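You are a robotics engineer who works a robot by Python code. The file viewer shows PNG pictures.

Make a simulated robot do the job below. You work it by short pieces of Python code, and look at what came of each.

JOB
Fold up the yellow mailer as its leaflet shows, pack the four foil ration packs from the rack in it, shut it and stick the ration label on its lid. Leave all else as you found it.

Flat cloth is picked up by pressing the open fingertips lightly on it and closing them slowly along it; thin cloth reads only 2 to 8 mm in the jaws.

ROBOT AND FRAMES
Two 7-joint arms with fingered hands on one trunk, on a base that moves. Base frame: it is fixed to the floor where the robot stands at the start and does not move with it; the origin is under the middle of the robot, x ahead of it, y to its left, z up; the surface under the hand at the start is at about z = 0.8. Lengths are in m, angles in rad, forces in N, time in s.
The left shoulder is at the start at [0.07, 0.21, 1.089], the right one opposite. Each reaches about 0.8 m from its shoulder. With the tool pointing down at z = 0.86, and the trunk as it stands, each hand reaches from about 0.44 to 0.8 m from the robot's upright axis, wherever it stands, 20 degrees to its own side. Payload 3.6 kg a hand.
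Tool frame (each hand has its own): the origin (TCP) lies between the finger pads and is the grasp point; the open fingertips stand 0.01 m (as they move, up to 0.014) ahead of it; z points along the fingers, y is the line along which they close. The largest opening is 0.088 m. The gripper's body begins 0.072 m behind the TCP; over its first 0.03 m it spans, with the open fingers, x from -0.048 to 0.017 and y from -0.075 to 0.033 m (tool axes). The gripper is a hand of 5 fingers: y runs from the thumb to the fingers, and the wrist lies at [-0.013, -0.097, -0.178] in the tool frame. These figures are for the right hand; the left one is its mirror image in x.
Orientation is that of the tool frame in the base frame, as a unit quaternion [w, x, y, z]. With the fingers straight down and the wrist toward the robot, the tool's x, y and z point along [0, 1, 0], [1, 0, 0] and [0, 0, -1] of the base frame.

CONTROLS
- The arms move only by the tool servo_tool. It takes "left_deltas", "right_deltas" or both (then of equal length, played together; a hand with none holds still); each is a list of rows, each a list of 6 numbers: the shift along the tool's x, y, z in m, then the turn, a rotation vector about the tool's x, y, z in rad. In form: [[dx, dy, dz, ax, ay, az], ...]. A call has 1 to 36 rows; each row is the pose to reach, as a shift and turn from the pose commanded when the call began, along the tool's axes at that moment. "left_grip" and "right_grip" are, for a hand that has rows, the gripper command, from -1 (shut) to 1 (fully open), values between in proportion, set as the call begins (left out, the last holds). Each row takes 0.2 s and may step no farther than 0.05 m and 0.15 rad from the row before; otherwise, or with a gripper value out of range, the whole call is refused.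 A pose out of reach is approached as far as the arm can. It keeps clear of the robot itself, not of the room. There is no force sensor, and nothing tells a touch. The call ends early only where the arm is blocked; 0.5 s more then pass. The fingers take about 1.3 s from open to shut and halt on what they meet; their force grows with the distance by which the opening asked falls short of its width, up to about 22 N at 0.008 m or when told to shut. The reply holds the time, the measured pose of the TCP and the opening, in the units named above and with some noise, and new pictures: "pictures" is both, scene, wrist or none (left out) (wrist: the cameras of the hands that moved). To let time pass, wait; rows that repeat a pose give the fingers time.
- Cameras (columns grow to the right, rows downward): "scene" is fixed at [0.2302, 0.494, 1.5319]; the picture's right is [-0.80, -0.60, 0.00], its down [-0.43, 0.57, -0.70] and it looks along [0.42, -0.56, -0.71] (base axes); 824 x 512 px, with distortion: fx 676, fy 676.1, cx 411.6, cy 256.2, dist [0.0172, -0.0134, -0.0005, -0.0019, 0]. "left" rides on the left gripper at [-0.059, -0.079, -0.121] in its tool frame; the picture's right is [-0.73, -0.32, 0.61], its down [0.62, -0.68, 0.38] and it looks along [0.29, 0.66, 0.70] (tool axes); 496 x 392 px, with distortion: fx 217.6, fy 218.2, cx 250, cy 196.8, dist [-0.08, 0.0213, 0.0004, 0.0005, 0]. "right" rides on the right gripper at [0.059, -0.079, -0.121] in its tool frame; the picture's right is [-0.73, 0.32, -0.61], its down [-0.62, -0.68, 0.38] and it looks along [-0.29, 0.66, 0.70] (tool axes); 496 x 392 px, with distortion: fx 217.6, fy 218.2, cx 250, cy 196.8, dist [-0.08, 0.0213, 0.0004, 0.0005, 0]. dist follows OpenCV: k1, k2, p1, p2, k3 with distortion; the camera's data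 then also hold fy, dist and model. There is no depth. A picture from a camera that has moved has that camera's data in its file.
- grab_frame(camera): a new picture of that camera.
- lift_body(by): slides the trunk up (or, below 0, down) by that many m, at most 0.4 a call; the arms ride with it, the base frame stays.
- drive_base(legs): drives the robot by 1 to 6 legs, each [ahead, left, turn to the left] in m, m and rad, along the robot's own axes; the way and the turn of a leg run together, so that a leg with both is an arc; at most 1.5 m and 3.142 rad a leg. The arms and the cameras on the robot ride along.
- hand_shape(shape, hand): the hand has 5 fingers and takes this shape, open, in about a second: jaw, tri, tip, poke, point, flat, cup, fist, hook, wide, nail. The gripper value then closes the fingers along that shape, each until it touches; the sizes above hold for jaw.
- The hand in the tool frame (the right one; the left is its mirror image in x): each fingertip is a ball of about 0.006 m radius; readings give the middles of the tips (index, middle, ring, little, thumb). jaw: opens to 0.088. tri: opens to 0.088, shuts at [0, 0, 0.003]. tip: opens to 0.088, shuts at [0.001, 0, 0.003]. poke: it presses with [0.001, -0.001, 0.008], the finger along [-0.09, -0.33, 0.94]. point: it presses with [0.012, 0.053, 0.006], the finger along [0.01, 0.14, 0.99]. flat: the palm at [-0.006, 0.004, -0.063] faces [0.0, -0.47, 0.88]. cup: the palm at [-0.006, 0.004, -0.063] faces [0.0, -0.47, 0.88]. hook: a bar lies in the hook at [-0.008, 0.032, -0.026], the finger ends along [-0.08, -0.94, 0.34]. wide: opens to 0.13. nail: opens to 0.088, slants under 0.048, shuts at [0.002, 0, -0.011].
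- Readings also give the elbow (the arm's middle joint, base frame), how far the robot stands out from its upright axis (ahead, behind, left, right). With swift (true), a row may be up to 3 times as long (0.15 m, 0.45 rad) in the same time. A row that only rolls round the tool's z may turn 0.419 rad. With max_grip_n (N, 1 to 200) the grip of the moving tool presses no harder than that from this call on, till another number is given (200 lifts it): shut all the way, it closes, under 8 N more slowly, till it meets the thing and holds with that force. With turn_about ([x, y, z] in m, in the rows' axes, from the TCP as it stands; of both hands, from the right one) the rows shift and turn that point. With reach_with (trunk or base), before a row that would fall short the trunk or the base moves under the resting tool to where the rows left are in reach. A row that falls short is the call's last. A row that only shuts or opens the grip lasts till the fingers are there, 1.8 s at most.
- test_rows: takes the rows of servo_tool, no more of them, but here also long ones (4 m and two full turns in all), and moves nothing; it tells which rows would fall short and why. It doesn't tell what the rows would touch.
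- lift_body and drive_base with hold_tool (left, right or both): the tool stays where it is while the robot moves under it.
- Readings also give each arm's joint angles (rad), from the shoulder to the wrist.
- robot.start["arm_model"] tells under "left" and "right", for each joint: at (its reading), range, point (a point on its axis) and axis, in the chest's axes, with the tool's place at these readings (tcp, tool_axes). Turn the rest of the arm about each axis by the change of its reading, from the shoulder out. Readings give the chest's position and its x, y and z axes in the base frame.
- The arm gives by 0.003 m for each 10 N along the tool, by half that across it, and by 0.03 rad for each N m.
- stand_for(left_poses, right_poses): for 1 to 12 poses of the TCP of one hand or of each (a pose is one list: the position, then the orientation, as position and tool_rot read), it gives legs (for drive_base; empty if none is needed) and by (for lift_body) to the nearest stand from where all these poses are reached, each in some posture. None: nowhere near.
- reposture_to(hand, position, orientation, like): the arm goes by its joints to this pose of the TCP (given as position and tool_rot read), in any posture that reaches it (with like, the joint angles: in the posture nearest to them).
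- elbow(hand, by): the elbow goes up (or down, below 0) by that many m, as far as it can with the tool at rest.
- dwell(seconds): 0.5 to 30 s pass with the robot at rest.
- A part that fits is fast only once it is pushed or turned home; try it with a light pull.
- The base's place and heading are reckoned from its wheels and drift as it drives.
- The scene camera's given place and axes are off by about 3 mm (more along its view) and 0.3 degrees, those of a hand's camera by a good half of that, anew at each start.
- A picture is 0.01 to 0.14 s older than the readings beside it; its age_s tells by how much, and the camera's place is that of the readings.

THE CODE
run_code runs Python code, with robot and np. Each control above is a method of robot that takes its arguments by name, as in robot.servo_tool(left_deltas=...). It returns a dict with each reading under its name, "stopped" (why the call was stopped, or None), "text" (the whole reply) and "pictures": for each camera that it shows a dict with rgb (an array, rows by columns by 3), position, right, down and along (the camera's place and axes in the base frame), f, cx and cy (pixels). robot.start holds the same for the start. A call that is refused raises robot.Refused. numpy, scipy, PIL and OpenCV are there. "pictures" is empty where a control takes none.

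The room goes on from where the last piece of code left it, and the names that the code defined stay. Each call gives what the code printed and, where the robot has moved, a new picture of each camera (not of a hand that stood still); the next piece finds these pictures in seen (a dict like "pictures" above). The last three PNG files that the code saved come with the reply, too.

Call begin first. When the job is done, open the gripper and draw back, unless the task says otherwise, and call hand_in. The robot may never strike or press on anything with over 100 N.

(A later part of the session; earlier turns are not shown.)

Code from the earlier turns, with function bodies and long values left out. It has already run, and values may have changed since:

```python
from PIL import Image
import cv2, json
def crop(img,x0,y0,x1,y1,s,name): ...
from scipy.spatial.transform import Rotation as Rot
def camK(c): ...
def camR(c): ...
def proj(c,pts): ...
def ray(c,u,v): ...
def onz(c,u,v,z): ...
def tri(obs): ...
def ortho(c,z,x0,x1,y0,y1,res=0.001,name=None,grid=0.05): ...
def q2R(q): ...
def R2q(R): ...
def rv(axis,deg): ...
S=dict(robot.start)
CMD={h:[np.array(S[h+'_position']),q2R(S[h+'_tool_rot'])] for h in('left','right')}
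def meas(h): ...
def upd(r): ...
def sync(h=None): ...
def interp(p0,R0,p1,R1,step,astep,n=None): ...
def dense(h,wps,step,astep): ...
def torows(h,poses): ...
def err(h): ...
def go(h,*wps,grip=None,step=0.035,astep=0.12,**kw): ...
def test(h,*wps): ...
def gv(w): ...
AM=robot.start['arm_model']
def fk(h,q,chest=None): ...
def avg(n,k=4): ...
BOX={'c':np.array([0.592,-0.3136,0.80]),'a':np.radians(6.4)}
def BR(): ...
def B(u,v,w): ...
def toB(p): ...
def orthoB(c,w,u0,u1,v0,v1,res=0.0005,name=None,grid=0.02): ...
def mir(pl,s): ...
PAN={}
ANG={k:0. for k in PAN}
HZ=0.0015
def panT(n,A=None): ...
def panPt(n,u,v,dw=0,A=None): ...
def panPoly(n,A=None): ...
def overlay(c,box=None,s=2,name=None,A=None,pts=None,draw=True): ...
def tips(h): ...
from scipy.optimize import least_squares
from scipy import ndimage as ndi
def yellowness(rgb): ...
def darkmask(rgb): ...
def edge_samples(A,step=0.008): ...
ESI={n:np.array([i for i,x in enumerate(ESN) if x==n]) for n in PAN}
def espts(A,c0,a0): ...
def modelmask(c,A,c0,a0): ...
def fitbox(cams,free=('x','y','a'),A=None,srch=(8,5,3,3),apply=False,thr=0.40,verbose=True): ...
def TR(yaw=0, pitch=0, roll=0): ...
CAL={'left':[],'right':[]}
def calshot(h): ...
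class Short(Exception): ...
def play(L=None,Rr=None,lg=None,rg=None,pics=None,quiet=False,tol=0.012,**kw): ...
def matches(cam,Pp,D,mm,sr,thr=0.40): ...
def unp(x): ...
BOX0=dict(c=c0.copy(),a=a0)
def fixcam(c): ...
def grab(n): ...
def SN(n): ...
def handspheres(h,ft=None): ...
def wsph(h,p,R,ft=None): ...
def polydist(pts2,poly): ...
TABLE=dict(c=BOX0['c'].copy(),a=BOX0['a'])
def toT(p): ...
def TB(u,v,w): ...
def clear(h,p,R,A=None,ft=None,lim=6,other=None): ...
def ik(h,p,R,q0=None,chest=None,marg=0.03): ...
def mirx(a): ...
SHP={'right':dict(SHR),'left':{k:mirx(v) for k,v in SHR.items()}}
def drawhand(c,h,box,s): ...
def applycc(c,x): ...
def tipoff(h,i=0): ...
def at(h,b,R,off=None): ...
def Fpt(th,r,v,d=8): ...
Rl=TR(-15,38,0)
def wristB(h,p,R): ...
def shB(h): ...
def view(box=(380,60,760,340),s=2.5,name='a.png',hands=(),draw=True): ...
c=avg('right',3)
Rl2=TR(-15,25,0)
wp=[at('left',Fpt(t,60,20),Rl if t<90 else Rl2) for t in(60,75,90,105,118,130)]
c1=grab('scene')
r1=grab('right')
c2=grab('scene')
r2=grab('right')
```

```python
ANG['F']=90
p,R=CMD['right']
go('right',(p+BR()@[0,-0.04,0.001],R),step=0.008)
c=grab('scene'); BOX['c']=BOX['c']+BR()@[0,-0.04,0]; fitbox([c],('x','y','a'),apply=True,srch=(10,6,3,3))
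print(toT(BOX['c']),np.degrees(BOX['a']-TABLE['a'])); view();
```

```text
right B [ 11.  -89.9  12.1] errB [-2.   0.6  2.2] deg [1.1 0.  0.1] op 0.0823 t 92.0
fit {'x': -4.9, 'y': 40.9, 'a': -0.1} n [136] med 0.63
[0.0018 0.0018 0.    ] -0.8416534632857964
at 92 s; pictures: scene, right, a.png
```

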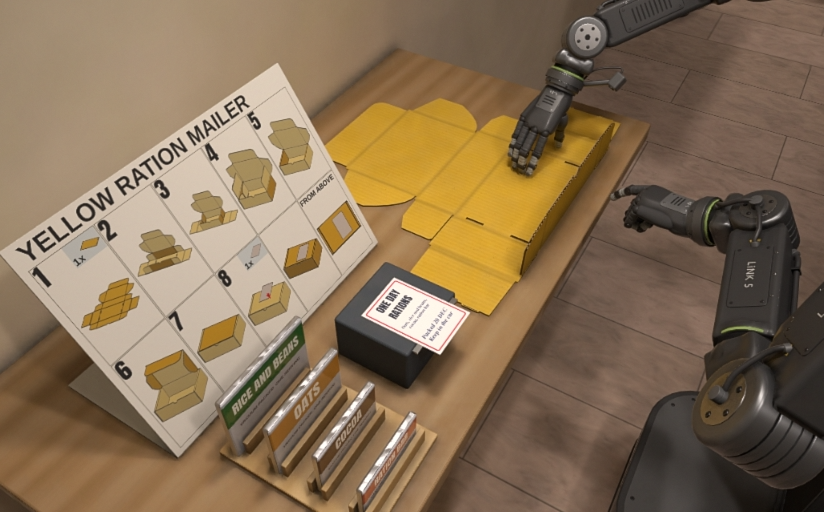

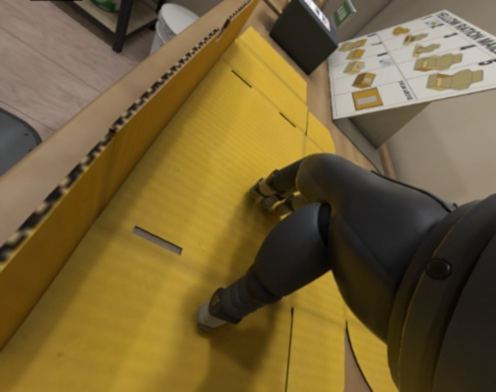

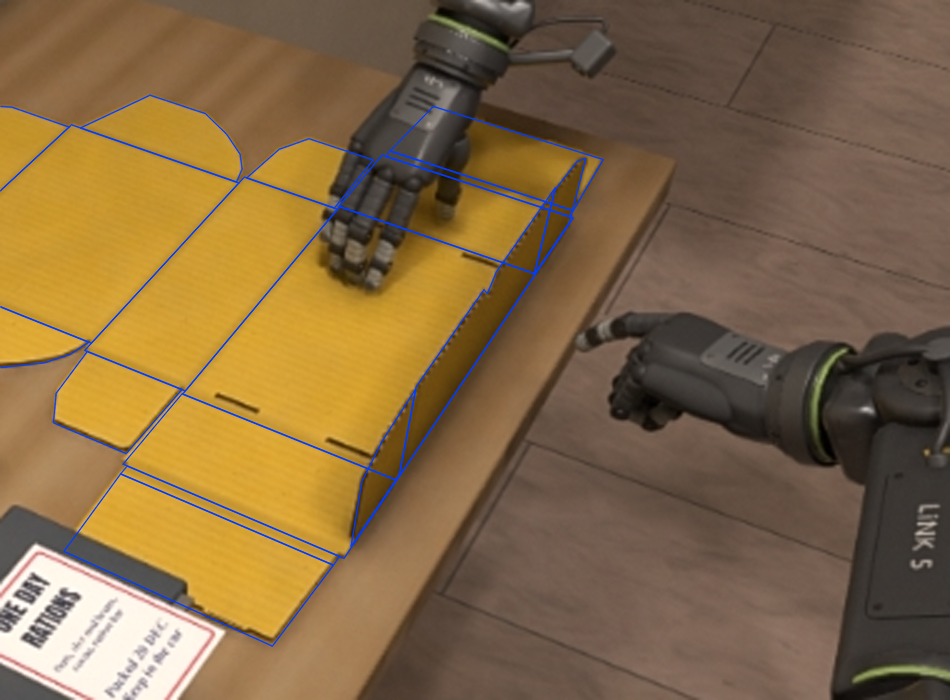

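```python
p,R=CMD['right']
go('right',(p+[0,0,0.06],R),(B(-0.02,-0.33,0.17),TR(40,0,0)))
go('left',at('left',(-140,40,125),Rl2),(B(-0.10,0.045,0.13),TR(0,0,0)))
upd(robot.hand_shape(shape='jaw',hand='left'))
go('left',(B(-0.074,0.040,0.12),TR(0,0,0)),grip=gv(0.05))
print(clear('left',B(-0.074,0.04,0.045),TR(0,0,0)))
go('left',(B(-0.074,0.040,0.045),None),step=0.02)
go('left',(None,None),grip=-1,pics='wrist')
print(S['left_fingertips'])
```

```text
right B [ -20.3 -331.4  170.2] errB [-0.3 -1.4  0.2] deg [0.2 0.3 0.2] op 0.0823 t 95.3
STOPPED/SHORT None
left atB [-0.138   0.051   0.1154] err [-0.0384  0.0024 -0.0146] [ -0.0346 -11.304   -6.7775] [-0.162, -0.12, -0.485, 2.351, -0.363, -1.412, 0.145]
Traceback (most recent call last):
  File "code25", line 4, in <module>
    go('left',at('left',(-140,40,125),Rl2),(B(-0.10,0.045,0.13),TR(0,0,0)))
    ~~^^^^^^^^^^^^^^^^^^^^^^^^^^^^^^^^^^^^^^^^^^^^^^^^^^^^^^^^^^^^^^^^^^^^^
  File "code3", line 65, in go
    return play(L=d,lg=grip,**kw) if h=='left' else play(Rr=d,rg=grip,**kw)
           ~~~~^^^^^^^^^^^^^^^^^^
  File "code13", line 26, in play
    raise Short()
Short
at 97 s; pictures: scene, right, left
```

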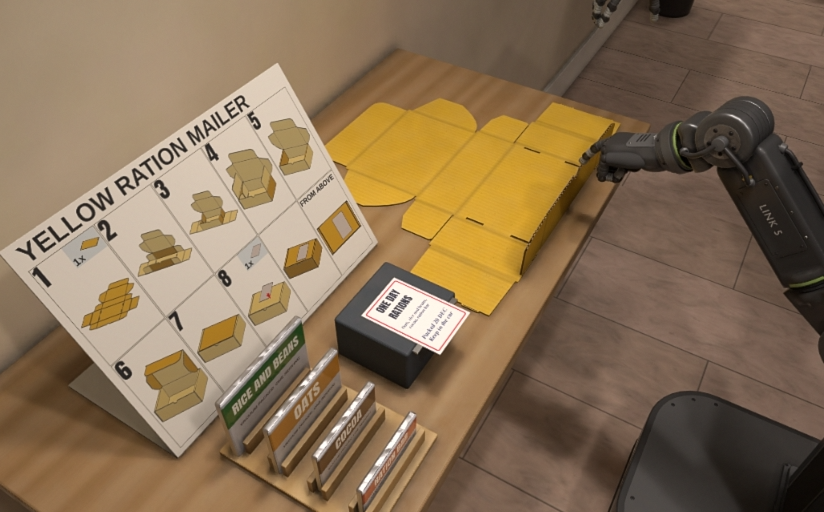

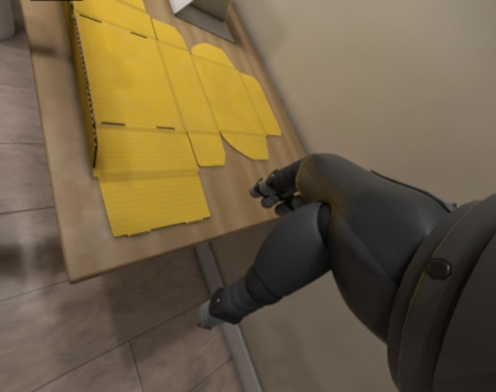

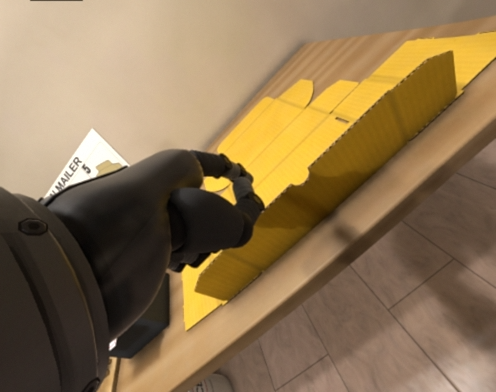

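```python
print(toB(S['left_elbow']))
r=upd(robot.elbow(hand='left',by=0.2)); print(r['stopped'],toB(S['left_elbow']),S['left_joint angles']); sync('left')
print(test('left',(B(-0.074,0.04,0.12),TR(0,0,0)),(B(-0.074,0.04,0.045),None),(B(-0.074,-0.11,0.045),None))[:200])
go('left',(B(-0.074,0.040,0.125),TR(0,0,0)))
upd(robot.hand_shape(shape='jaw',hand='left'))
go('left',(None,None),grip=gv(0.05))
print(clear('left',B(-0.074,0.04,0.045),TR(0,0,0)))
go('left',(B(-0.074,0.040,0.045),None),step=0.02)
go('left',(None,None),grip=-1)
print(S['left_fingertips'])
```

```text
[-0.4999  0.162   0.1079]
None [-0.4999  0.162   0.1079] [-0.161, -0.12, -0.487, 2.351, -0.365, -1.412, 0.147]
left hand would fall short: row 1, 2, 3 (row 1: the arm would meet the robot's body; short by 0.063 m and 0.227 rad; another posture of the arm reaches the last pose; with reach_with the robot looks f
STOPPED/SHORT None
left atB [-0.1382  0.0487  0.1161] err [-0.0648  0.0026 -0.0089] [  0.1353 -11.4576  -6.7769] [-0.166, -0.143, -0.478, 2.347, -0.372, -1.405, 0.124]
Traceback (most recent call last):
  File "code26", line 5, in <module>
    go('left',(B(-0.074,0.040,0.125),TR(0,0,0)))
    ~~^^^^^^^^^^^^^^^^^^^^^^^^^^^^^^^^^^^^^^^^^^
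  File "code3", line 65, in go
    return play(L=d,lg=grip,**kw) if h=='left' else play(Rr=d,rg=grip,**kw)
           ~~~~^^^^^^^^^^^^^^^^^^
  File "code13", line 26, in play
    raise Short()
Short
at 98 s; pictures: scene
```

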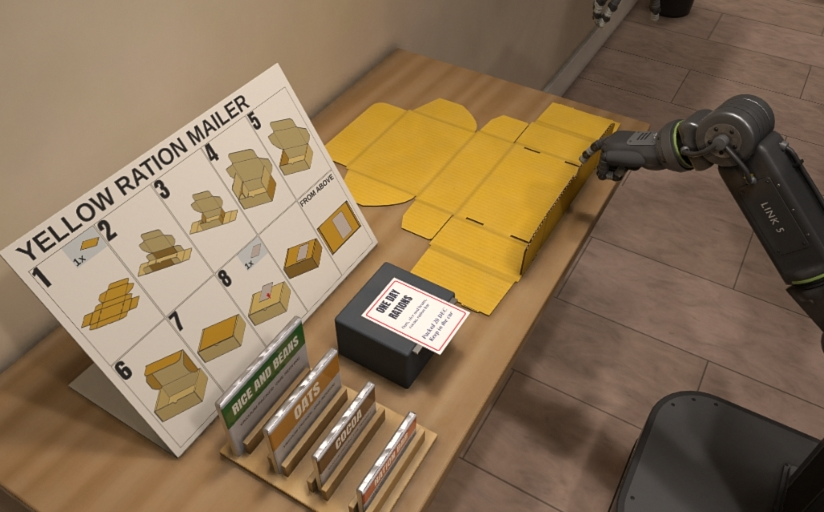

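```python
def postures(h,p,R,chest=None,n=12):
    lo,hi=np.array(AM[h]['range']).T; out=[]
    cp,cR=chest if chest is not None else (np.array(S['chest position']),np.array(S['chest axes']).T)
    sh=cp+cR@np.array(AM[h]['point'][1]); wr=p+R@np.array([0.0126 if h=='left' else -0.0126,-0.0968,-0.1778]); ax=(wr-sh)/np.linalg.norm(wr-sh)
    dn=np.array([0,0,-1.]); dn=dn-ax*(dn@ax); dn/=np.linalg.norm(dn); sd=np.cross(ax,dn)*(1 if h=='left' else -1)
    q=np.array([1.0,0.6,-1.2,1.8,0.7,-0.8,0.8])
    for sw in (60,80,100,120,140,40,20):
        if sw==40: q=np.array([0.6,0.5,-0.8,1.8,0.5,-0.8,0.5])
        tgt=np.cos(np.radians(sw))*dn+np.sin(np.radians(sw))*sd
        def f(q):
            pp,RR,pts,_=fk(h,q,chest); e=pts[3]-sh; e=e-ax*(e@ax); e/=np.linalg.norm(e)
            return np.r_[(pp-p)*10,Rot.from_matrix(RR@R.T).as_rotvec()*2,(e-tgt)*0.5]
        o=least_squares(f,q,max_nfev=40); q=o.x
        out.append((sw,float(np.min(np.minimum(q-lo,hi-q))),int(np.argmin(np.minimum(q-lo,hi-q)))+1,q.copy(),np.linalg.norm(o.fun[:6])))
    return sorted(out,key=lambda t:t[0])
def showpost(h,p,R,chest=None): print(h,[(a,round(b,2),c) if e<0.02 else (a,'X') for a,b,c,d,e in postures(h,p,R,chest)])
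def repost(h,p,R,sw=None):
    ps=[x for x in postures(h,p,R) if x[4]<0.02]; b=max(ps,key=lambda x:min(x[1],0.35)-abs(x[0]-(sw or 85))*(0.01 if sw else 0.001))
    r=upd(robot.reposture_to(hand=h,position=[float(v) for v in p],orientation=R2q(R),like=[float(v) for v in b[3]])); CMD[h]=[np.array(p),R]
    print('repost',h,r['stopped'],b[0],S[h+'_joint angles'],np.round(err(h)[0]*1e3,1))
    if r['stopped'] or np.linalg.norm(err(h)[0])>0.01: sync(h); raise Short()
def go(h,*wps,grip=None,step=0.035,astep=0.12,check=True,**kw):
    if check:
        t=test(h,*wps[:36]) if len(wps)<=36 else test(h,*wps[::int(np.ceil(len(wps)/35))],wps[-1])
        if not t.startswith('every row'): print('TEST',t[:330]); raise Short()
    d=dense(h,wps,step,astep)
    return play(L=d,lg=grip,**kw) if h=='left' else play(Rr=d,rg=grip,**kw)
showpost('left',B(-0.074,0.04,0.16),TR(0,0,0)); showpost('left',B(-0.074,0.04,0.045),TR(0,0,0))
go('left',(B(-0.11,0.07,0.16),TR(-15,35,0)))
repost('left',B(-0.074,0.04,0.17),TR(-10,10,0))
```

```text
left [(20, -0.47, 6), (40, -0.44, 6), (60, -0.33, 6), (80, -0.17, 6), (100, 0.04, 6), (120, 0.27, 6), (140, 0.15, 3)]
left [(20, -0.11, 6), (40, -0.11, 6), (60, -0.06, 6), (80, 0.03, 6), (100, 0.16, 6), (120, 0.27, 3), (140, 0.03, 3)]
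left B [-108.7   70.   160.2] errB [ 1.3 -0.   0.2] deg [0.1 0.3 0.3] op 0.0807 t 100.2
repost left None 120 [1.874, 0.438, -2.192, 2.21, 0.592, -1.162, 1.958] [ 0.8  0.3 -0.5]
at 104 s; pictures: scene, left
```

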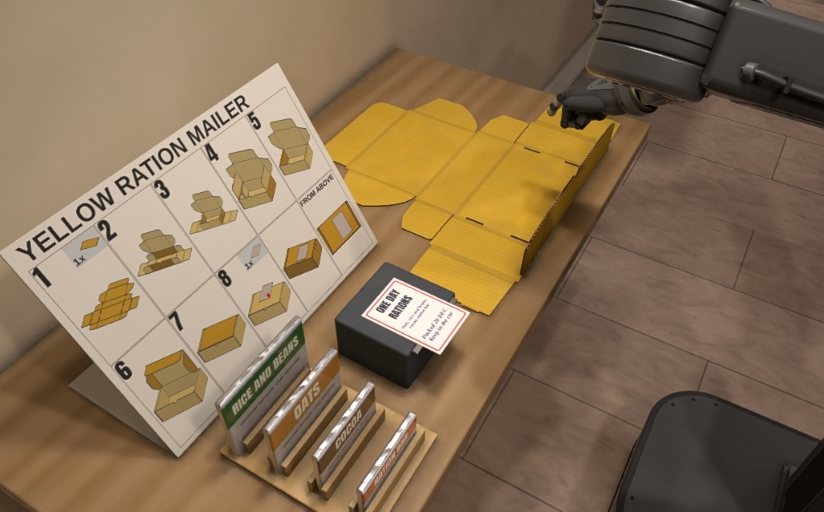

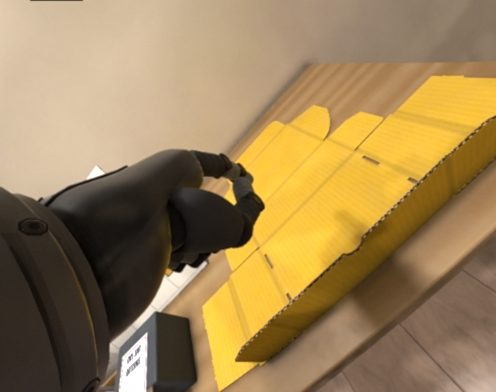

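```python
upd(robot.hand_shape(shape='jaw',hand='left'))
go('left',(B(-0.074,0.040,0.12),TR(0,0,0)),grip=gv(0.05))
print(clear('left',B(-0.074,0.04,0.045),TR(0,0,0)))
go('left',(B(-0.074,0.040,0.045),None),step=0.02)
go('left',(None,None),grip=-1)
print(S['left_fingertips'])
p,R=CMD['left']
go('left',(p+BR()@[0,0,0.002],R),(p+BR()@[0,-0.04,0.002],R),step=0.008)
c=grab('scene'); BOX['c']=BOX['c']+BR()@[0,-0.04,0]; fitbox([c],('x','y','a'),apply=True,srch=(10,6,3,3))
print(toT(BOX['c']),np.degrees(BOX['a']-TABLE['a'])); view();
```

```text
left B [-74.2  39.4 119.7] errB [-0.2 -0.6 -0.3] deg [-0.2 -0.   0. ] op 0.0497 t 106.1
{}
left B [-74.1  39.7  44. ] errB [-0.1 -0.3 -1. ] deg [-0.2 -0.  -0.1] op 0.0503 t 107.4
left B [-73.9  39.5  44. ] errB [ 0.1 -0.5 -1. ] deg [-0.2 -0.  -0.1] op 0.0 t 109.8
[[-0.0049, 0.0014, 0.003], [0.0098, 0.003, 0.0021], [0.0228, 0.0016, 0.0014], [0.0358, 0.0013, -0.0105], [0.0007, -0.0075, 0.0023]]
left B [-74.7  -2.3  47.8] errB [-0.7 -2.3  0.8] deg [-0.2 -0.   0. ] op 0.0 t 111.6
fit {'x': -2.1, 'y': 8.3, 'a': 6.5} n [100] med 0.68
[ 0.     -0.0298  0.    ] 5.701231577985976
at 112 s; pictures: scene, left, a.png
```

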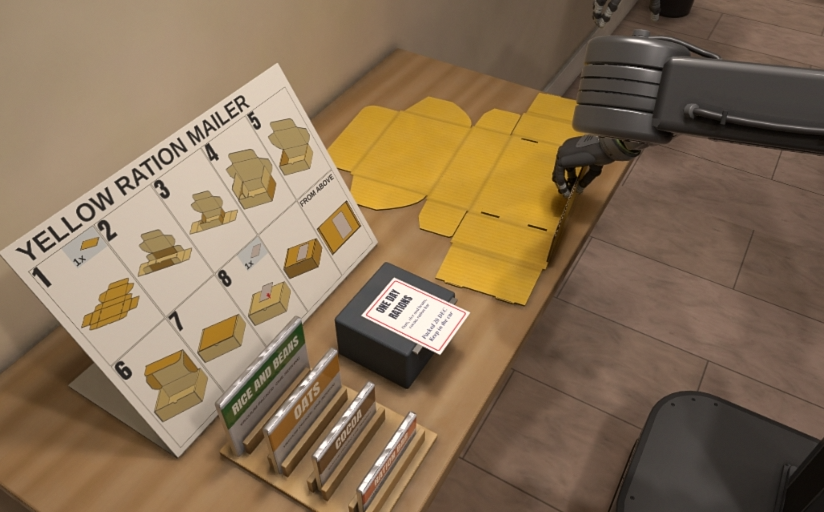

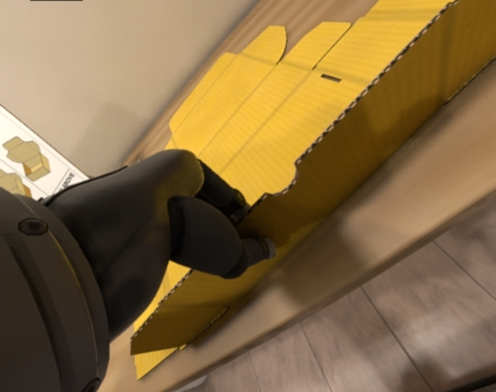

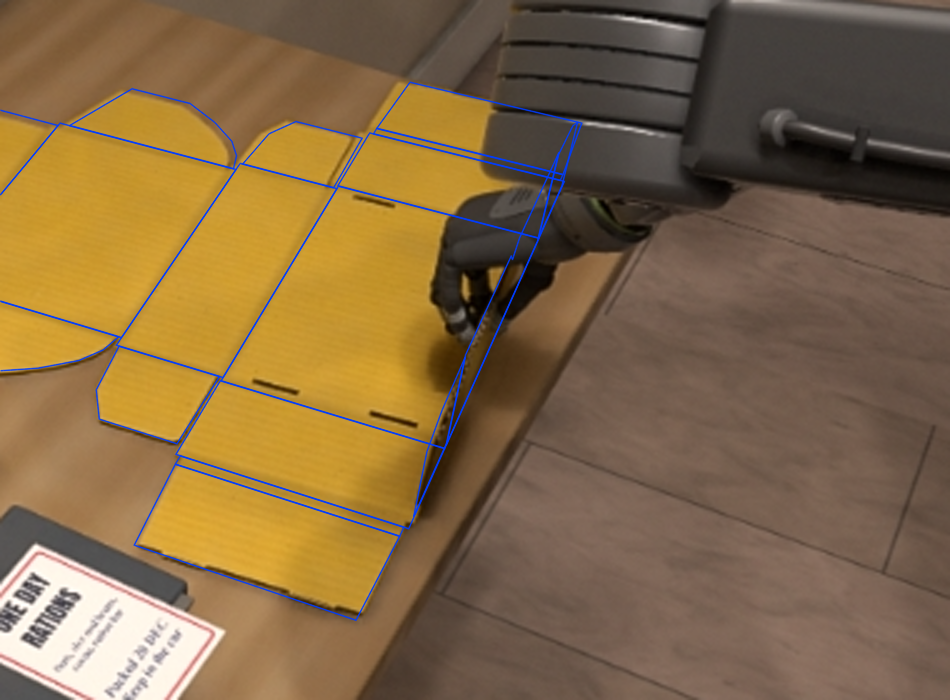

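```python
def state(free=('x','y','a'),cams=('scene',),srch=(10,6,3,3)):
    cs=[grab(n) for n in cams]; fitbox(cs,free,apply=True,srch=srch); print('box T',np.round(toT(BOX['c'])*1e3,1),'yaw',round(np.degrees(BOX['a']-TABLE['a']),1)); return cs
def moveBox(piv,dang,dp):
    Rz=rv([0,0,1],dang); BOX['c']=Rz@(BOX['c']-piv)+piv+dp; BOX['c'][2]=0.8; BOX['a']+=np.radians(dang)
p,R=CMD['left']
go('left',(p,rv([0,0,1],-12)@R),astep=0.03)
print(S['left_fingertips'])
moveBox(p,-6,0); state(srch=(14,10,6,3,3)); view();
```

```text
left B [-68.2  40.1  46.2] errB [ 0.5  0.4 -0.8] deg [ 0.2 -0.2  0.1] op 0.0 t 113.4
[[-0.005, 0.0039, 0.004], [0.0085, 0.0008, 0.0016], [0.023, -0.0009, -0.0006], [0.0359, 0.0003, -0.0113], [-0.0009, -0.007, 0.002]]
fit {'x': 2.0, 'y': 2.2, 'a': 1.7} n [163] med 0.34
box T [ -1.6 -35.2   0. ] yaw 1.4
at 113 s; pictures: scene, left, a.png
```

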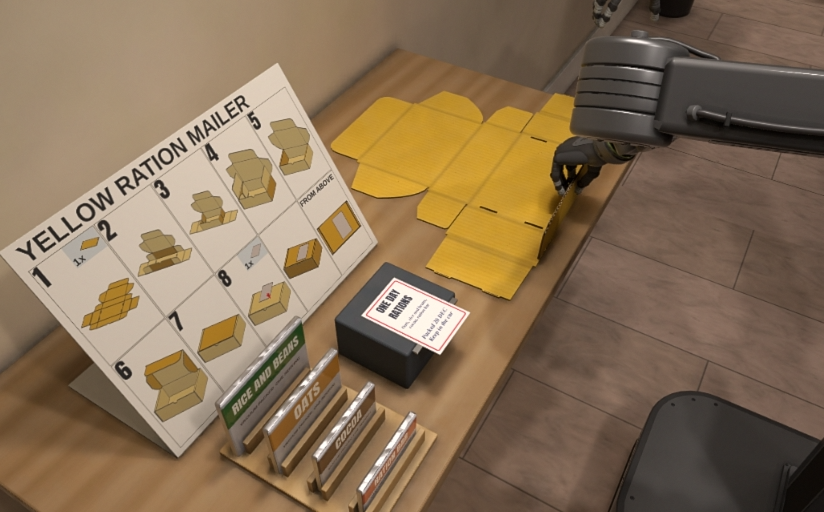

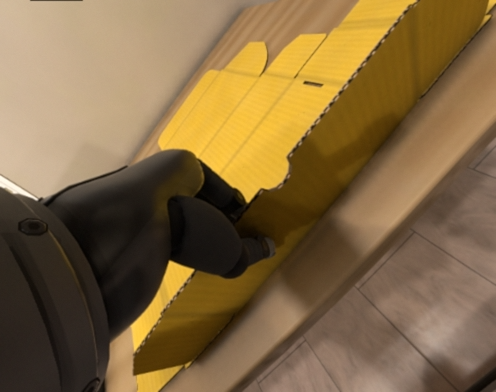

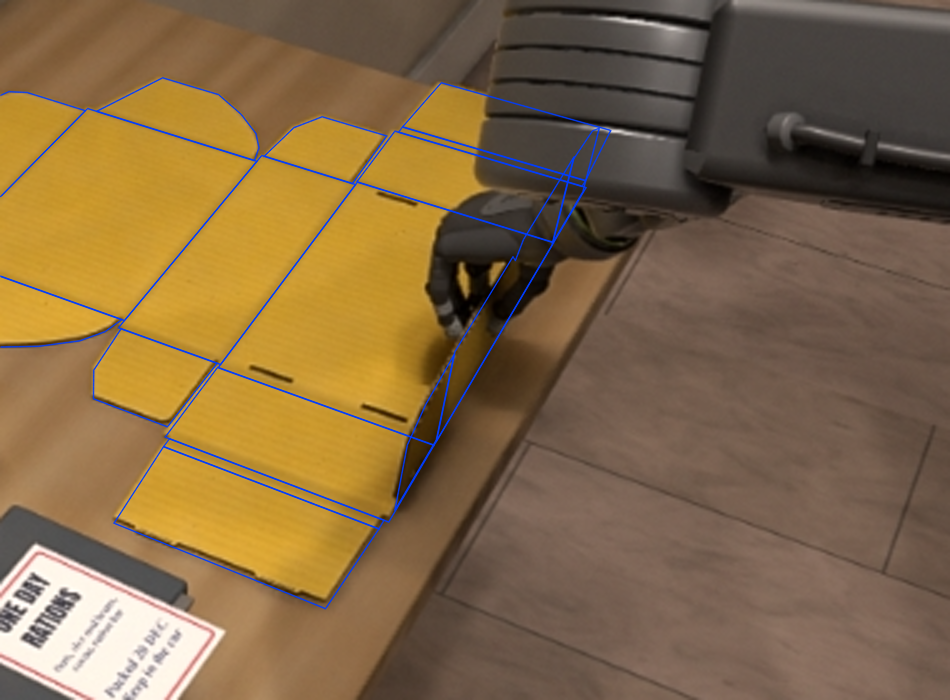

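```python
p,R=CMD['left']; dp=TB(0.0,-0.058,0)-TB(0,0,0)
go('left',(p+dp,rv([0,0,1],-13)@R),astep=0.03,step=0.008)
moveBox(p,-12,dp); state(srch=(14,10,6,3,3)); view();
print(toT(B(0.214,-0.171,0)),toT(B(0.263,-0.171,0)))
```

```text
left B [-71.3 -16.9  46.1] errB [-0.2  1.3 -0.9] deg [-0. -0.  0.] op 0.0 t 115.4
fit {'x': -0.7, 'y': 2.5, 'a': 0.2} n [147] med 0.59
box T [ -11.5 -104.5    0. ] yaw -10.3
[ 0.1683 -0.3111  0.    ] [ 0.2165 -0.3199  0.    ]
at 115 s; pictures: scene, left, a.png
```

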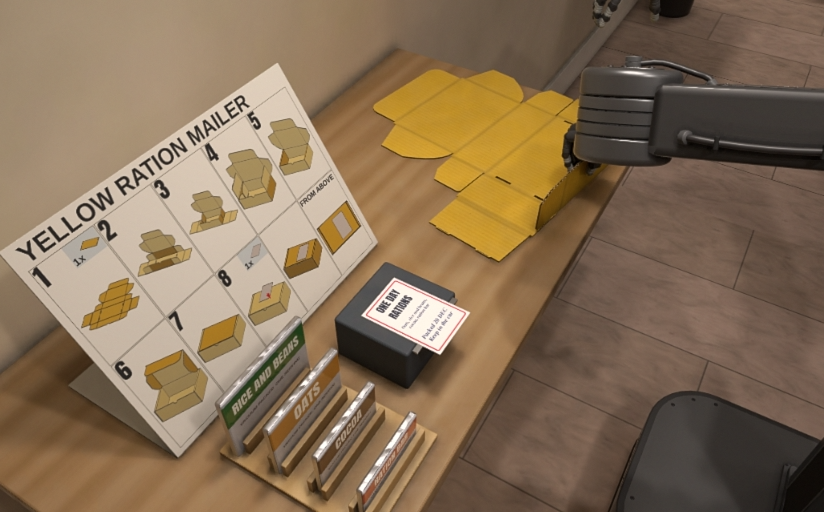

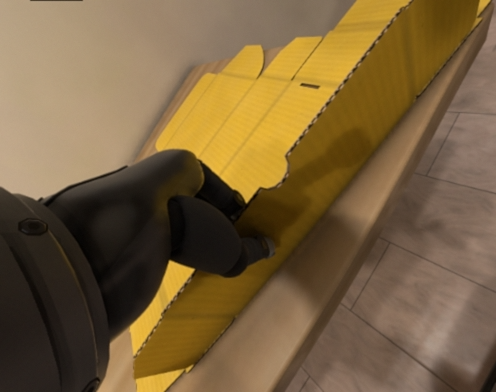

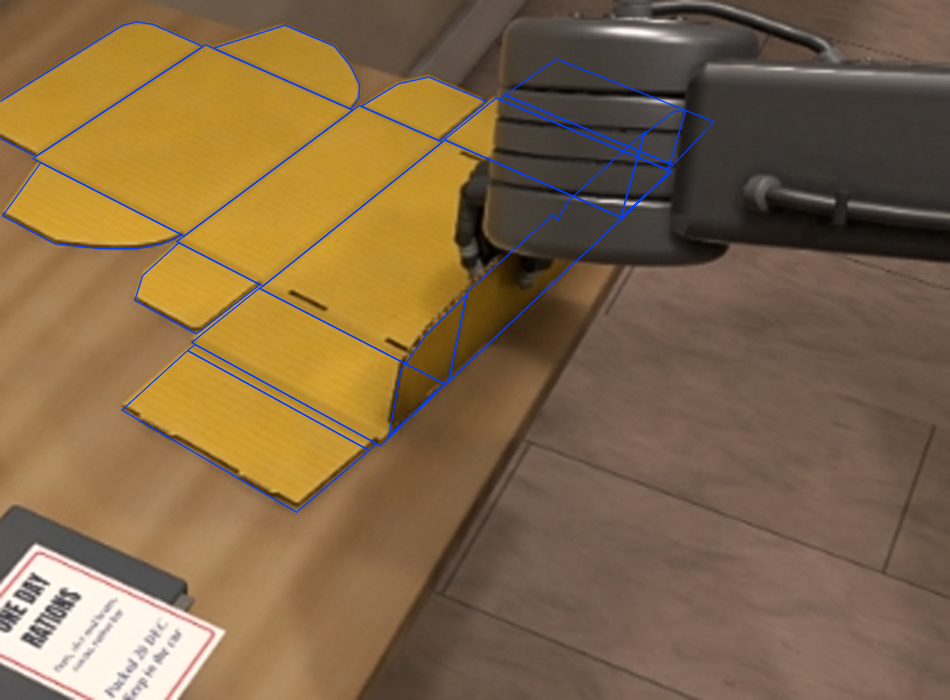

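```python
p,R=CMD['left']; dp=TB(0.008,-0.012,0)-TB(0,0,0)
go('left',(p+dp,R),step=0.008); moveBox(p,0,dp)
p,R=CMD['left']
go('left',(p,rv([0,0,1],11)@R),grip=gv(0.05))
go('left',(p+[0,0,0.085],None))
state(('x','y','a','F'),cams=('scene','left'))
def Kpt(th,r,v,d=8):
    t=np.radians(th); return (74.5+r*np.cos(t)+d*np.sin(t),v,1.5+r*np.sin(t)-d*np.cos(t))
def TRv(yaw,pitch,phi): return BR()@rv([0,1,0],phi)@BR().T@TR(yaw,pitch,0)
ftP=SHP['right']['point']
plan=[((240,-160,-16),TRv(70,45,0),dict()),
      ((238,-155,45),TRv(70,45,0),dict(K=12,lid=9,DR=10)),
      (Kpt(24,160,-85),TRv(75,48,15),dict(K=20,lid=9)),
      (Kpt(42,125,-80),TRv(85,48,35),dict(K=36,lid=15)),
      (Kpt(65,95,-75),TRv(92,42,30),dict(K=63,lid=10)),
      (Kpt(90,68,-75),TRv(98,35,8),dict(K=90)),
      (Kpt(110,65,-75),TRv(95,25,-8),dict(K=110)),
      (Kpt(128,65,-75),TRv(90,20,-20),dict(K=128,lid=4))]
hold=(B(-0.062,-0.068,0.007),TR(-10,0,0))
for b,R,a in plan: print(np.round(b),clear('right',*at('right',b,R,ftP[0]),A=dict(ANG,**a),ft=ftP,other=hold))
print(clear('left',*hold,A=dict(ANG,K=128,lid=4),ft=SHP['left']['jaw'],lim=15))
def chest_at(u,v,hd,z): return (TB(u,v,z-0.8),rv([0,0,1],np.degrees(TABLE['a'])+hd))
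for st in [(-0.40,-0.22,10,1.16),(-0.37,-0.28,15,1.16)]:
    print(st); ch=chest_at(*st); showpost('left',*hold,ch)
    for i in(0,3,5,7): showpost('right',*at('right',plan[i][0],plan[i][1],ftP[0]),ch)
```

```text
left B [-57.9  27.6  47.3] errB [0.7 0.4 0.3] deg [-0.2 -0.1  0. ] op 0.0 t 116.4
left B [-67.7  37.6  47.3] errB [ 0.9 -0.   0.3] deg [-0.1  0.2 -0. ] op 0.0254 t 117.5
left B [-69.2  37.7 131.6] errB [-0.6  0.1 -0.4] deg [-0.1 -0.1 -0.1] op 0.0482 t 119.0
fit {'x': -1.6, 'y': -4.3, 'a': -2.4, 'F': 107.0} n [146, 124] med 0.82
box T [  -5.5 -120.6    0. ] yaw -12.7
[ 240 -160  -16] {'DR/f0': -1}
[ 238 -155   45] {'DR/f0': -4}
[224. -85.  59.] {'lid/f0': -7, 'lid/tip0': 2, 'lid/tip4': 6, 'DR/f0': -5, 'DR/f1': -6, 'DR/f2': -2, 'DR/th': -3, 'DR/tip4': -2, 'DR/palm': -11}
[173. -80.  79.] {'lid/f0': -3, 'lid/tip0': 0, 'lid/tip4': 1, 'DR/f0': -6, 'DR/th': -7, 'DR/tip4': -6, 'DR/palm': -10}
[122. -75.  84.] {'lid/f0': 1, 'lid/tip0': 0, 'lid/th': 5, 'lid/tip4': -1, 'eKR/th': 1, 'DR/f0': 6, 'DR/th': -3, 'DR/tip4': -3}
[ 82. -75.  70.] {'K/f0': 1, 'K/tip0': 0, 'K/th': 3, 'K/tip4': 1, 'lid/f0': 1, 'lid/tip0': 3, 'lid/tip4': 4, 'eKR/th': 2, 'eKR/tip4': 2, 'DR/tip4': 5}
[ 60. -75.  65.] {'K/f0': 1, 'K/tip0': 0, 'K/th': 2, 'K/tip4': 1, 'lid/f0': 2, 'lid/tip0': 5, 'lid/tip4': 2, 'eKR/th': 2, 'eKR/tip4': 1, 'DR/th': 4, 'DR/tip4': 3}
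[ 41. -75.  58.] {'K/f0': 2, 'K/tip0': 0, 'K/th': 1, 'K/tip4': -1, 'lid/f0': 3, 'lid/tip0': 5, 'lid/th': 6, 'lid/tip4': 0, 'eKR/th': 0, 'eKR/tip4': 1, 'DR/th': 1, 'DR/tip4': 0}
{'base/f0': 1, 'base/tip0': -5, 'base/f1': 1, 'base/tip1': -5, 'base/f2': 1, 'base/tip2': -5, 'base/tip3': 10, 'F/f0': 0, 'F/f1': 5, 'F/f2': 4, 'F/f3': 0, 'F/palm': -7, 'T/wrist': -6, 'table/f0': 4, 'table/tip0': -2, 'table/f1': 4, 'table/tip1': -2, 'table/f2': 4, 'table/tip2': -2, 'table/tip3': 13, 'table/th': 10, 'table/tip4': 4}
(-0.4, -0.22, 10, 1.16)
left [(20, -0.09, 6), (40, -0.07, 6), (60, -0.02, 6), (80, 0.06, 6), (100, 0.16, 6), (120, 0.18, 3), (140, 0.02, 3)]
right [(20, 0.31, 6), (40, 0.48, 6), (60, 0.62, 6), (80, 0.69, 6), (100, 0.67, 6), (120, 0.57, 6), (140, 0.25, 3)]
right [(20, 0.18, 6), (40, 0.4, 6), (60, 0.6, 6), (80, 0.73, 6), (100, 0.74, 6), (120, 0.45, 3), (140, 0.01, 3)]
right [(20, -0.0, 6), (40, 0.26, 6), (60, 0.51, 6), (80, 0.73, 6), (100, 0.83, 4), (120, 0.33, 3), (140, -0.09, 3)]
right [(20, 0.2, 6), (40, 0.29, 4), (60, 0.29, 4), (80, 0.29, 4), (100, 0.29, 4), (120, 0.1, 3), (140, -0.24, 3)]
(-0.37, -0.28, 15, 1.16)
left [(20, -0.03, 6), (40, 0.02, 6), (60, 0.08, 6), (80, 0.11, 4), (100, 0.11, 4), (120, 0.11, 4), (140, -0.06, 3)]
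right [(20, 0.44, 6), (40, 0.65, 6), (60, 0.83, 6), (80, 0.9, 6), (100, 0.83, 6), (120, 0.66, 6), (140, 0.19, 3)]
right [(20, 0.32, 6), (40, 0.58, 6), (60, 0.81, 6), (80, 0.86, 4), (100, 0.86, 4), (120, 0.39, 3), (140, -0.05, 3)]
right [(20, 0.14, 6), (40, 0.43, 6), (60, 0.65, 4), (80, 0.65, 4), (100, 0.65, 4), (120, 0.27, 3), (140, -0.13, 3)]
right [(20, 0.18, 4), (40, 0.18, 4), (60, 0.18, 4), (80, 0.18, 4), (100, 0.18, 4), (120, 0.08, 3), (140, -0.21, 3)]
at 119 s; pictures: scene, left
```

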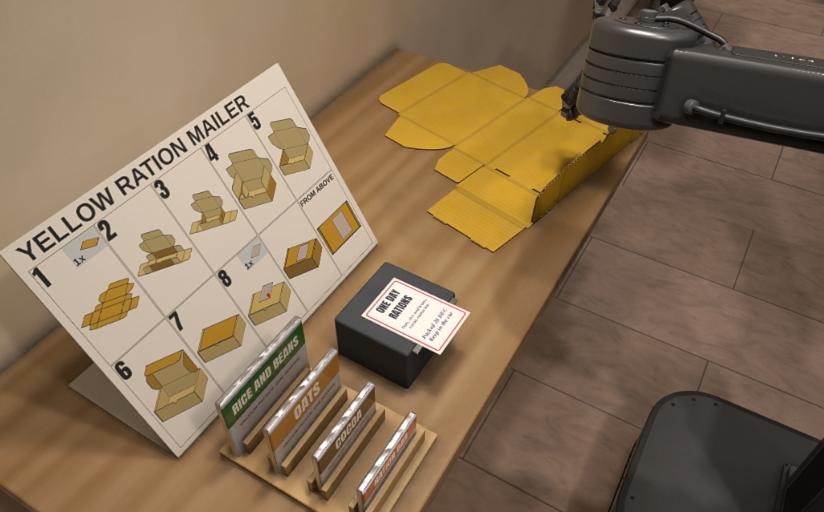

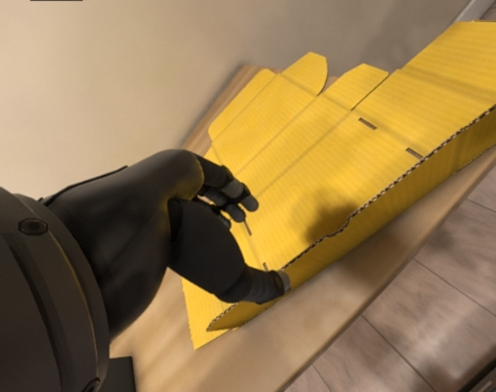

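```python
upd(robot.dwell(seconds=1))
c=avg('scene',2); l=avg('left',2)
Image.fromarray(np.hstack([overlay(c,(400,60,680,270),3),overlay(l,(170,60,496,370),630/310)[:630]])).save('a.png')
```

```text
at 120 s; pictures: scene, a.png
```

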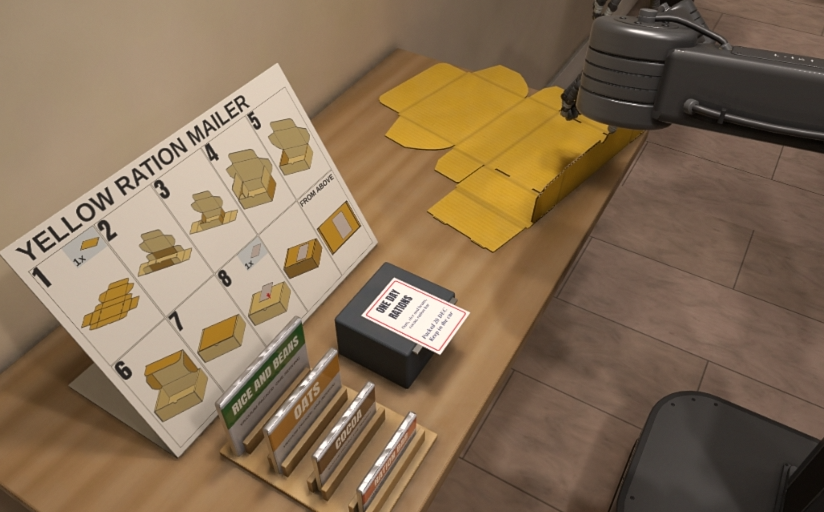

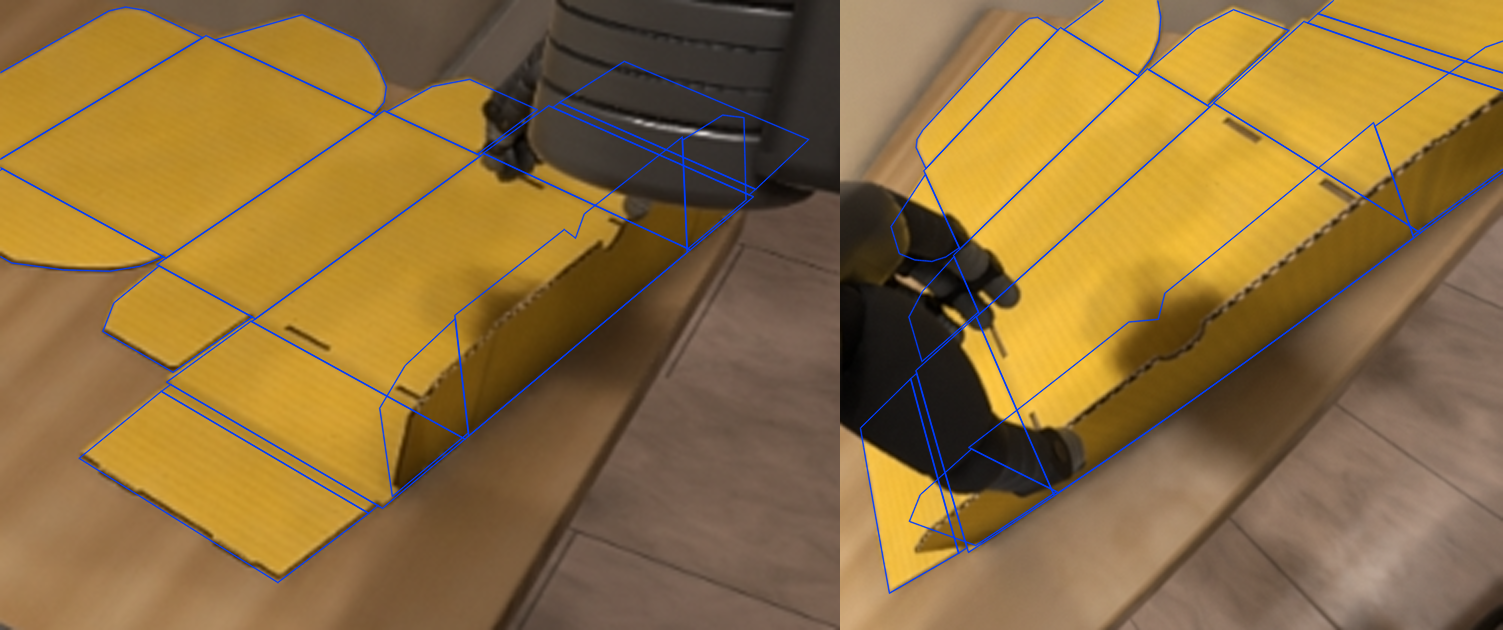

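```python
def kids(n): 
    o=[n]
    for k,v in PAN.items():
        if v[0]==n: o+=kids(k)
    return o
def visible(cam,Pw,A,own):
    o=toB(cam['position']); q=toB(Pw); vis=np.ones(len(q),bool)
    for n in PAN:
        R,t=panT(n,A); lo=(o-t)@R; lq=(q-t)@R; den=lq[:,2]-lo[2]; s=(HZ-lo[2])/np.where(np.abs(den)<1e-9,1e-9,den); hit=lo+(lq-lo)*s[:,None]
        L=np.linalg.norm(q-o,axis=1); vis&=~((s>0)&((1-s)*L>0.004)&(polydist(hit[:,:2],np.array(PAN[n][3])/1e3)==0))
    return vis
def prep(cam):
    g=cv2.GaussianBlur(np.log(cam['rgb'].astype(np.float32)+20),(0,0),0.8)
    cam['gx']=cv2.Sobel(g,cv2.CV_32F,1,0)/8; cam['gy']=cv2.Sobel(g,cv2.CV_32F,0,1)/8
    cam['near']=cv2.dilate((yellowness(cam['rgb'])>0.42).astype(np.uint8),np.ones((5,5)))
def escore(cams,A,names,c0=None,a0=None):
    Pp,D=espts(A,BOX['c'] if c0 is None else c0,BOX['a'] if a0 is None else a0); ix=np.concatenate([ESI[n] for n in names]); tot=0
    for cam in cams:
        if 'gx' not in cam: prep(cam)
        H,W=cam['rgb'].shape[:2]; uv=proj(cam,Pp[ix]); t=proj(cam,Pp[ix]+D[ix]*0.002)-uv; t/=np.linalg.norm(t,axis=1,keepdims=True)+1e-9
        ok=(uv[:,0]>2)&(uv[:,0]<W-3)&(uv[:,1]>2)&(uv[:,1]<H-3)&visible(cam,Pp[ix],A,None); uv=uv[ok];t=t[ok]; best=np.zeros(len(uv))
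        for k in(-1,0,1):
            q=uv+k*np.stack([-t[:,1],t[:,0]],1); r,c_=q[:,1].round().astype(int),q[:,0].round().astype(int)
            gx,gy=cam['gx'][r,c_],cam['gy'][r,c_]; gn=np.linalg.norm(-gx*t[:,1:2]+gy*t[:,0:1],axis=1); gt=np.linalg.norm(gx*t[:,0:1]+gy*t[:,1:2],axis=1)
            best+=np.minimum(np.maximum(gn-gt,0),0.12)*cam['near'][r,c_]/3
        tot+=best.sum()
    return tot
def scan(n,cams,lo,hi,names=None,apply=True):
    xs=np.arange(lo,hi+.1,1.0); sc=np.array([escore(cams,dict(ANG,**{n:a}),names or [n]) for a in xs]); sc=ndi.gaussian_filter1d(sc,1)
    pk=[i for i in np.argsort(-sc) if sc[i]>=sc[max(0,i-3):i+4].max()][:3]; print('scan',n,[(xs[i],round(float(sc[i]),2)) for i in pk])
    if apply: ANG[n]=float(xs[pk[0]])
ANG['F']=88; fitbox([c,l],('x','y','a'),apply=True); scan('F',[c,l],60,120,kids('F'))
plan=[((242,-158,-16),TRv(70,45,0),dict()),
      ((240,-153,45),TRv(70,45,0),dict(K=12,lid=9,DR=10)),
      (Kpt(24,160,-88),TRv(85,48,0),dict(K=20,lid=9,DR=10)),
      (Kpt(42,125,-80),TRv(95,48,20),dict(K=36,lid=15)),
      (Kpt(65,95,-75),TRv(102,42,20),dict(K=63,lid=10)),
      (Kpt(90,68,-70),TRv(108,35,5),dict(K=90)),
      (Kpt(110,65,-70),TRv(105,25,-5),dict(K=110)),
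      (Kpt(128,65,-70),TRv(100,15,-15),dict(K=128,lid=4))]
hold=(B(-0.066,-0.050,0.0085),TR(-20,2,0))
for b,R,a in plan: print(np.round(b),clear('right',*at('right',b,R,ftP[0]),A=dict(ANG,**a),ft=ftP,other=hold,lim=3))
print(clear('left',*hold,A=dict(ANG,K=128,lid=4),ft=SHP['left']['jaw'],lim=15))
for st in [(-0.43,-0.23,10,1.18)]:
    print(st); ch=chest_at(*st); showpost('left',*hold,ch)
    for i in(0,3,5,7): showpost('right',*at('right',plan[i][0],plan[i][1],ftP[0]),ch)
print(S['robot x, y, heading'],toT(S['chest position']))
```

```text
fit {'x': 0.1, 'y': 0.3, 'a': 0.0} n [146, 127] med 0.79
scan F [(np.float64(90.0), 16.52), (np.float64(74.0), 15.84), (np.float64(62.0), 15.03)]
[ 242 -158  -16] {'DR/f0': -2}
[ 240 -153   45] {'DR/f0': -5}
[224. -88.  59.] {'lid/f0': -7, 'lid/tip0': 2, 'DR/f0': -9, 'DR/f1': 0, 'DR/palm': -8}
[173. -80.  79.] {'lid/f0': -3, 'lid/tip0': 0, 'DR/f0': -4, 'DR/tip4': 1, 'DR/palm': -1}
[122. -75.  84.] {'lid/f0': 1, 'lid/tip0': 0}
[ 82. -70.  70.] {'K/f0': 2, 'K/tip0': 0, 'lid/f0': 2}
[ 60. -70.  65.] {'K/f0': 2, 'K/tip0': 0}
[ 41. -70.  58.] {'K/f0': 3, 'K/tip0': 0}
{'base/f0': 4, 'base/tip0': -2, 'base/f1': 4, 'base/tip1': -2, 'base/f2': 4, 'base/tip2': -2, 'base/tip3': 13, 'F/f0': 13, 'F/th': 13, 'F/palm': -1, 'T/wrist': -3, 'table/f0': 7, 'table/tip0': 1, 'table/f1': 7, 'table/tip1': 1, 'table/f2': 7, 'table/tip2': 1, 'table/th': 8, 'table/tip4': 1}
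(-0.43, -0.23, 10, 1.18)
left [(20, 0.09, 6), (40, 0.17, 6), (60, 0.27, 6), (80, 0.3, 4), (100, 0.3, 4), (120, 0.16, 3), (140, -0.06, 3)]
right [(20, 0.32, 6), (40, 0.44, 6), (60, 0.53, 6), (80, 0.57, 6), (100, 0.55, 6), (120, 0.48, 6), (140, 0.3, 3)]
right [(20, 0.02, 6), (40, 0.17, 6), (60, 0.28, 6), (80, 0.35, 6), (100, 0.35, 6), (120, 0.3, 6), (140, 0.14, 3)]
right [(20, -0.1, 6), (40, 0.11, 6), (60, 0.31, 6), (80, 0.47, 6), (100, 0.55, 6), (120, 0.42, 3), (140, 0.02, 3)]
right [(20, 0.01, 6), (40, 0.27, 6), (60, 0.53, 4), (80, 0.53, 4), (100, 0.53, 4), (120, 0.2, 3), (140, -0.14, 3)]
[0.0541, -0.3688, 0.115] [-0.5374  0.006   0.4177]
at 120 s; pictures: none, as the robot has not moved
```

```python
print('bin',toT(onz(c,672,15,0))); cc=CAL['left'][2][0]; print('cabinet',toT(onz(cc,494,140,0)),toT(onz(cc,482,75,0)))
def drive_to(u,v,hd):
    x,y,th=S['robot x, y, heading']; t=TB(u,v,0); d=np.array([t[0]-x,t[1]-y]); ah=d@[np.cos(th),np.sin(th)]; lf=d@[-np.sin(th),np.cos(th)]; dt=TABLE['a']+np.radians(hd)-th
    legs=[[float(ah),float(lf),0.]]+([[0.,0.,float(dt)]] if abs(dt)>0.005 else [])
    r=upd(robot.drive_base(legs=legs)); upd(robot.dwell(seconds=0.7)); sync(); print(r['stopped'],S['robot x, y, heading'],toT(S['chest position']))
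```

```text
bin [ 0.2282 -2.464  -0.8   ]
cabinet [-0.8058 -0.8707 -0.8   ] [-0.8156 -1.3811 -0.8   ]
at 120 s; pictures: none, as the robot has not moved
```

```python
go('right',(B(-0.06,-0.22,0.20),TR(40,0,10)))
drive_to(-0.43,-0.23,10)
r=upd(robot.lift_body(by=-0.03)); sync()
print(toB(meas('left')[0]),toB(meas('right')[0]))
l=avg('left',2); r_=avg('right',2); c=avg('scene',2)
fitbox([l],srch=(10,6,3,3));fitbox([r_],srch=(10,6,3,3));fitbox([c]);
Image.fromarray(np.hstack([overlay(l,s=1.6),overlay(r_,s=1.6)])).save('a.png')
```

```text
right B [ -61.8 -220.5  198.9] errB [-1.8 -0.5 -1.1] deg [ 0.2  0.2 -0.1] op 0.0823 t 121.1
None [0.1955, -0.5928, 0.281] [-0.4225 -0.2343  0.4168]
[ 0.0819 -0.0902  0.1019] [ 0.1353 -0.3468  0.1681]
fit {'x': 2.1, 'y': -5.9, 'a': 0.3} n [91] med 0.49
fit {'x': 0.4, 'y': -5.6, 'a': 0.3} n [90] med 0.65
fit {'x': -0.6, 'y': 1.0, 'a': -0.1} n [167] med 0.54
at 126 s; pictures: scene, right, left, a.png
```

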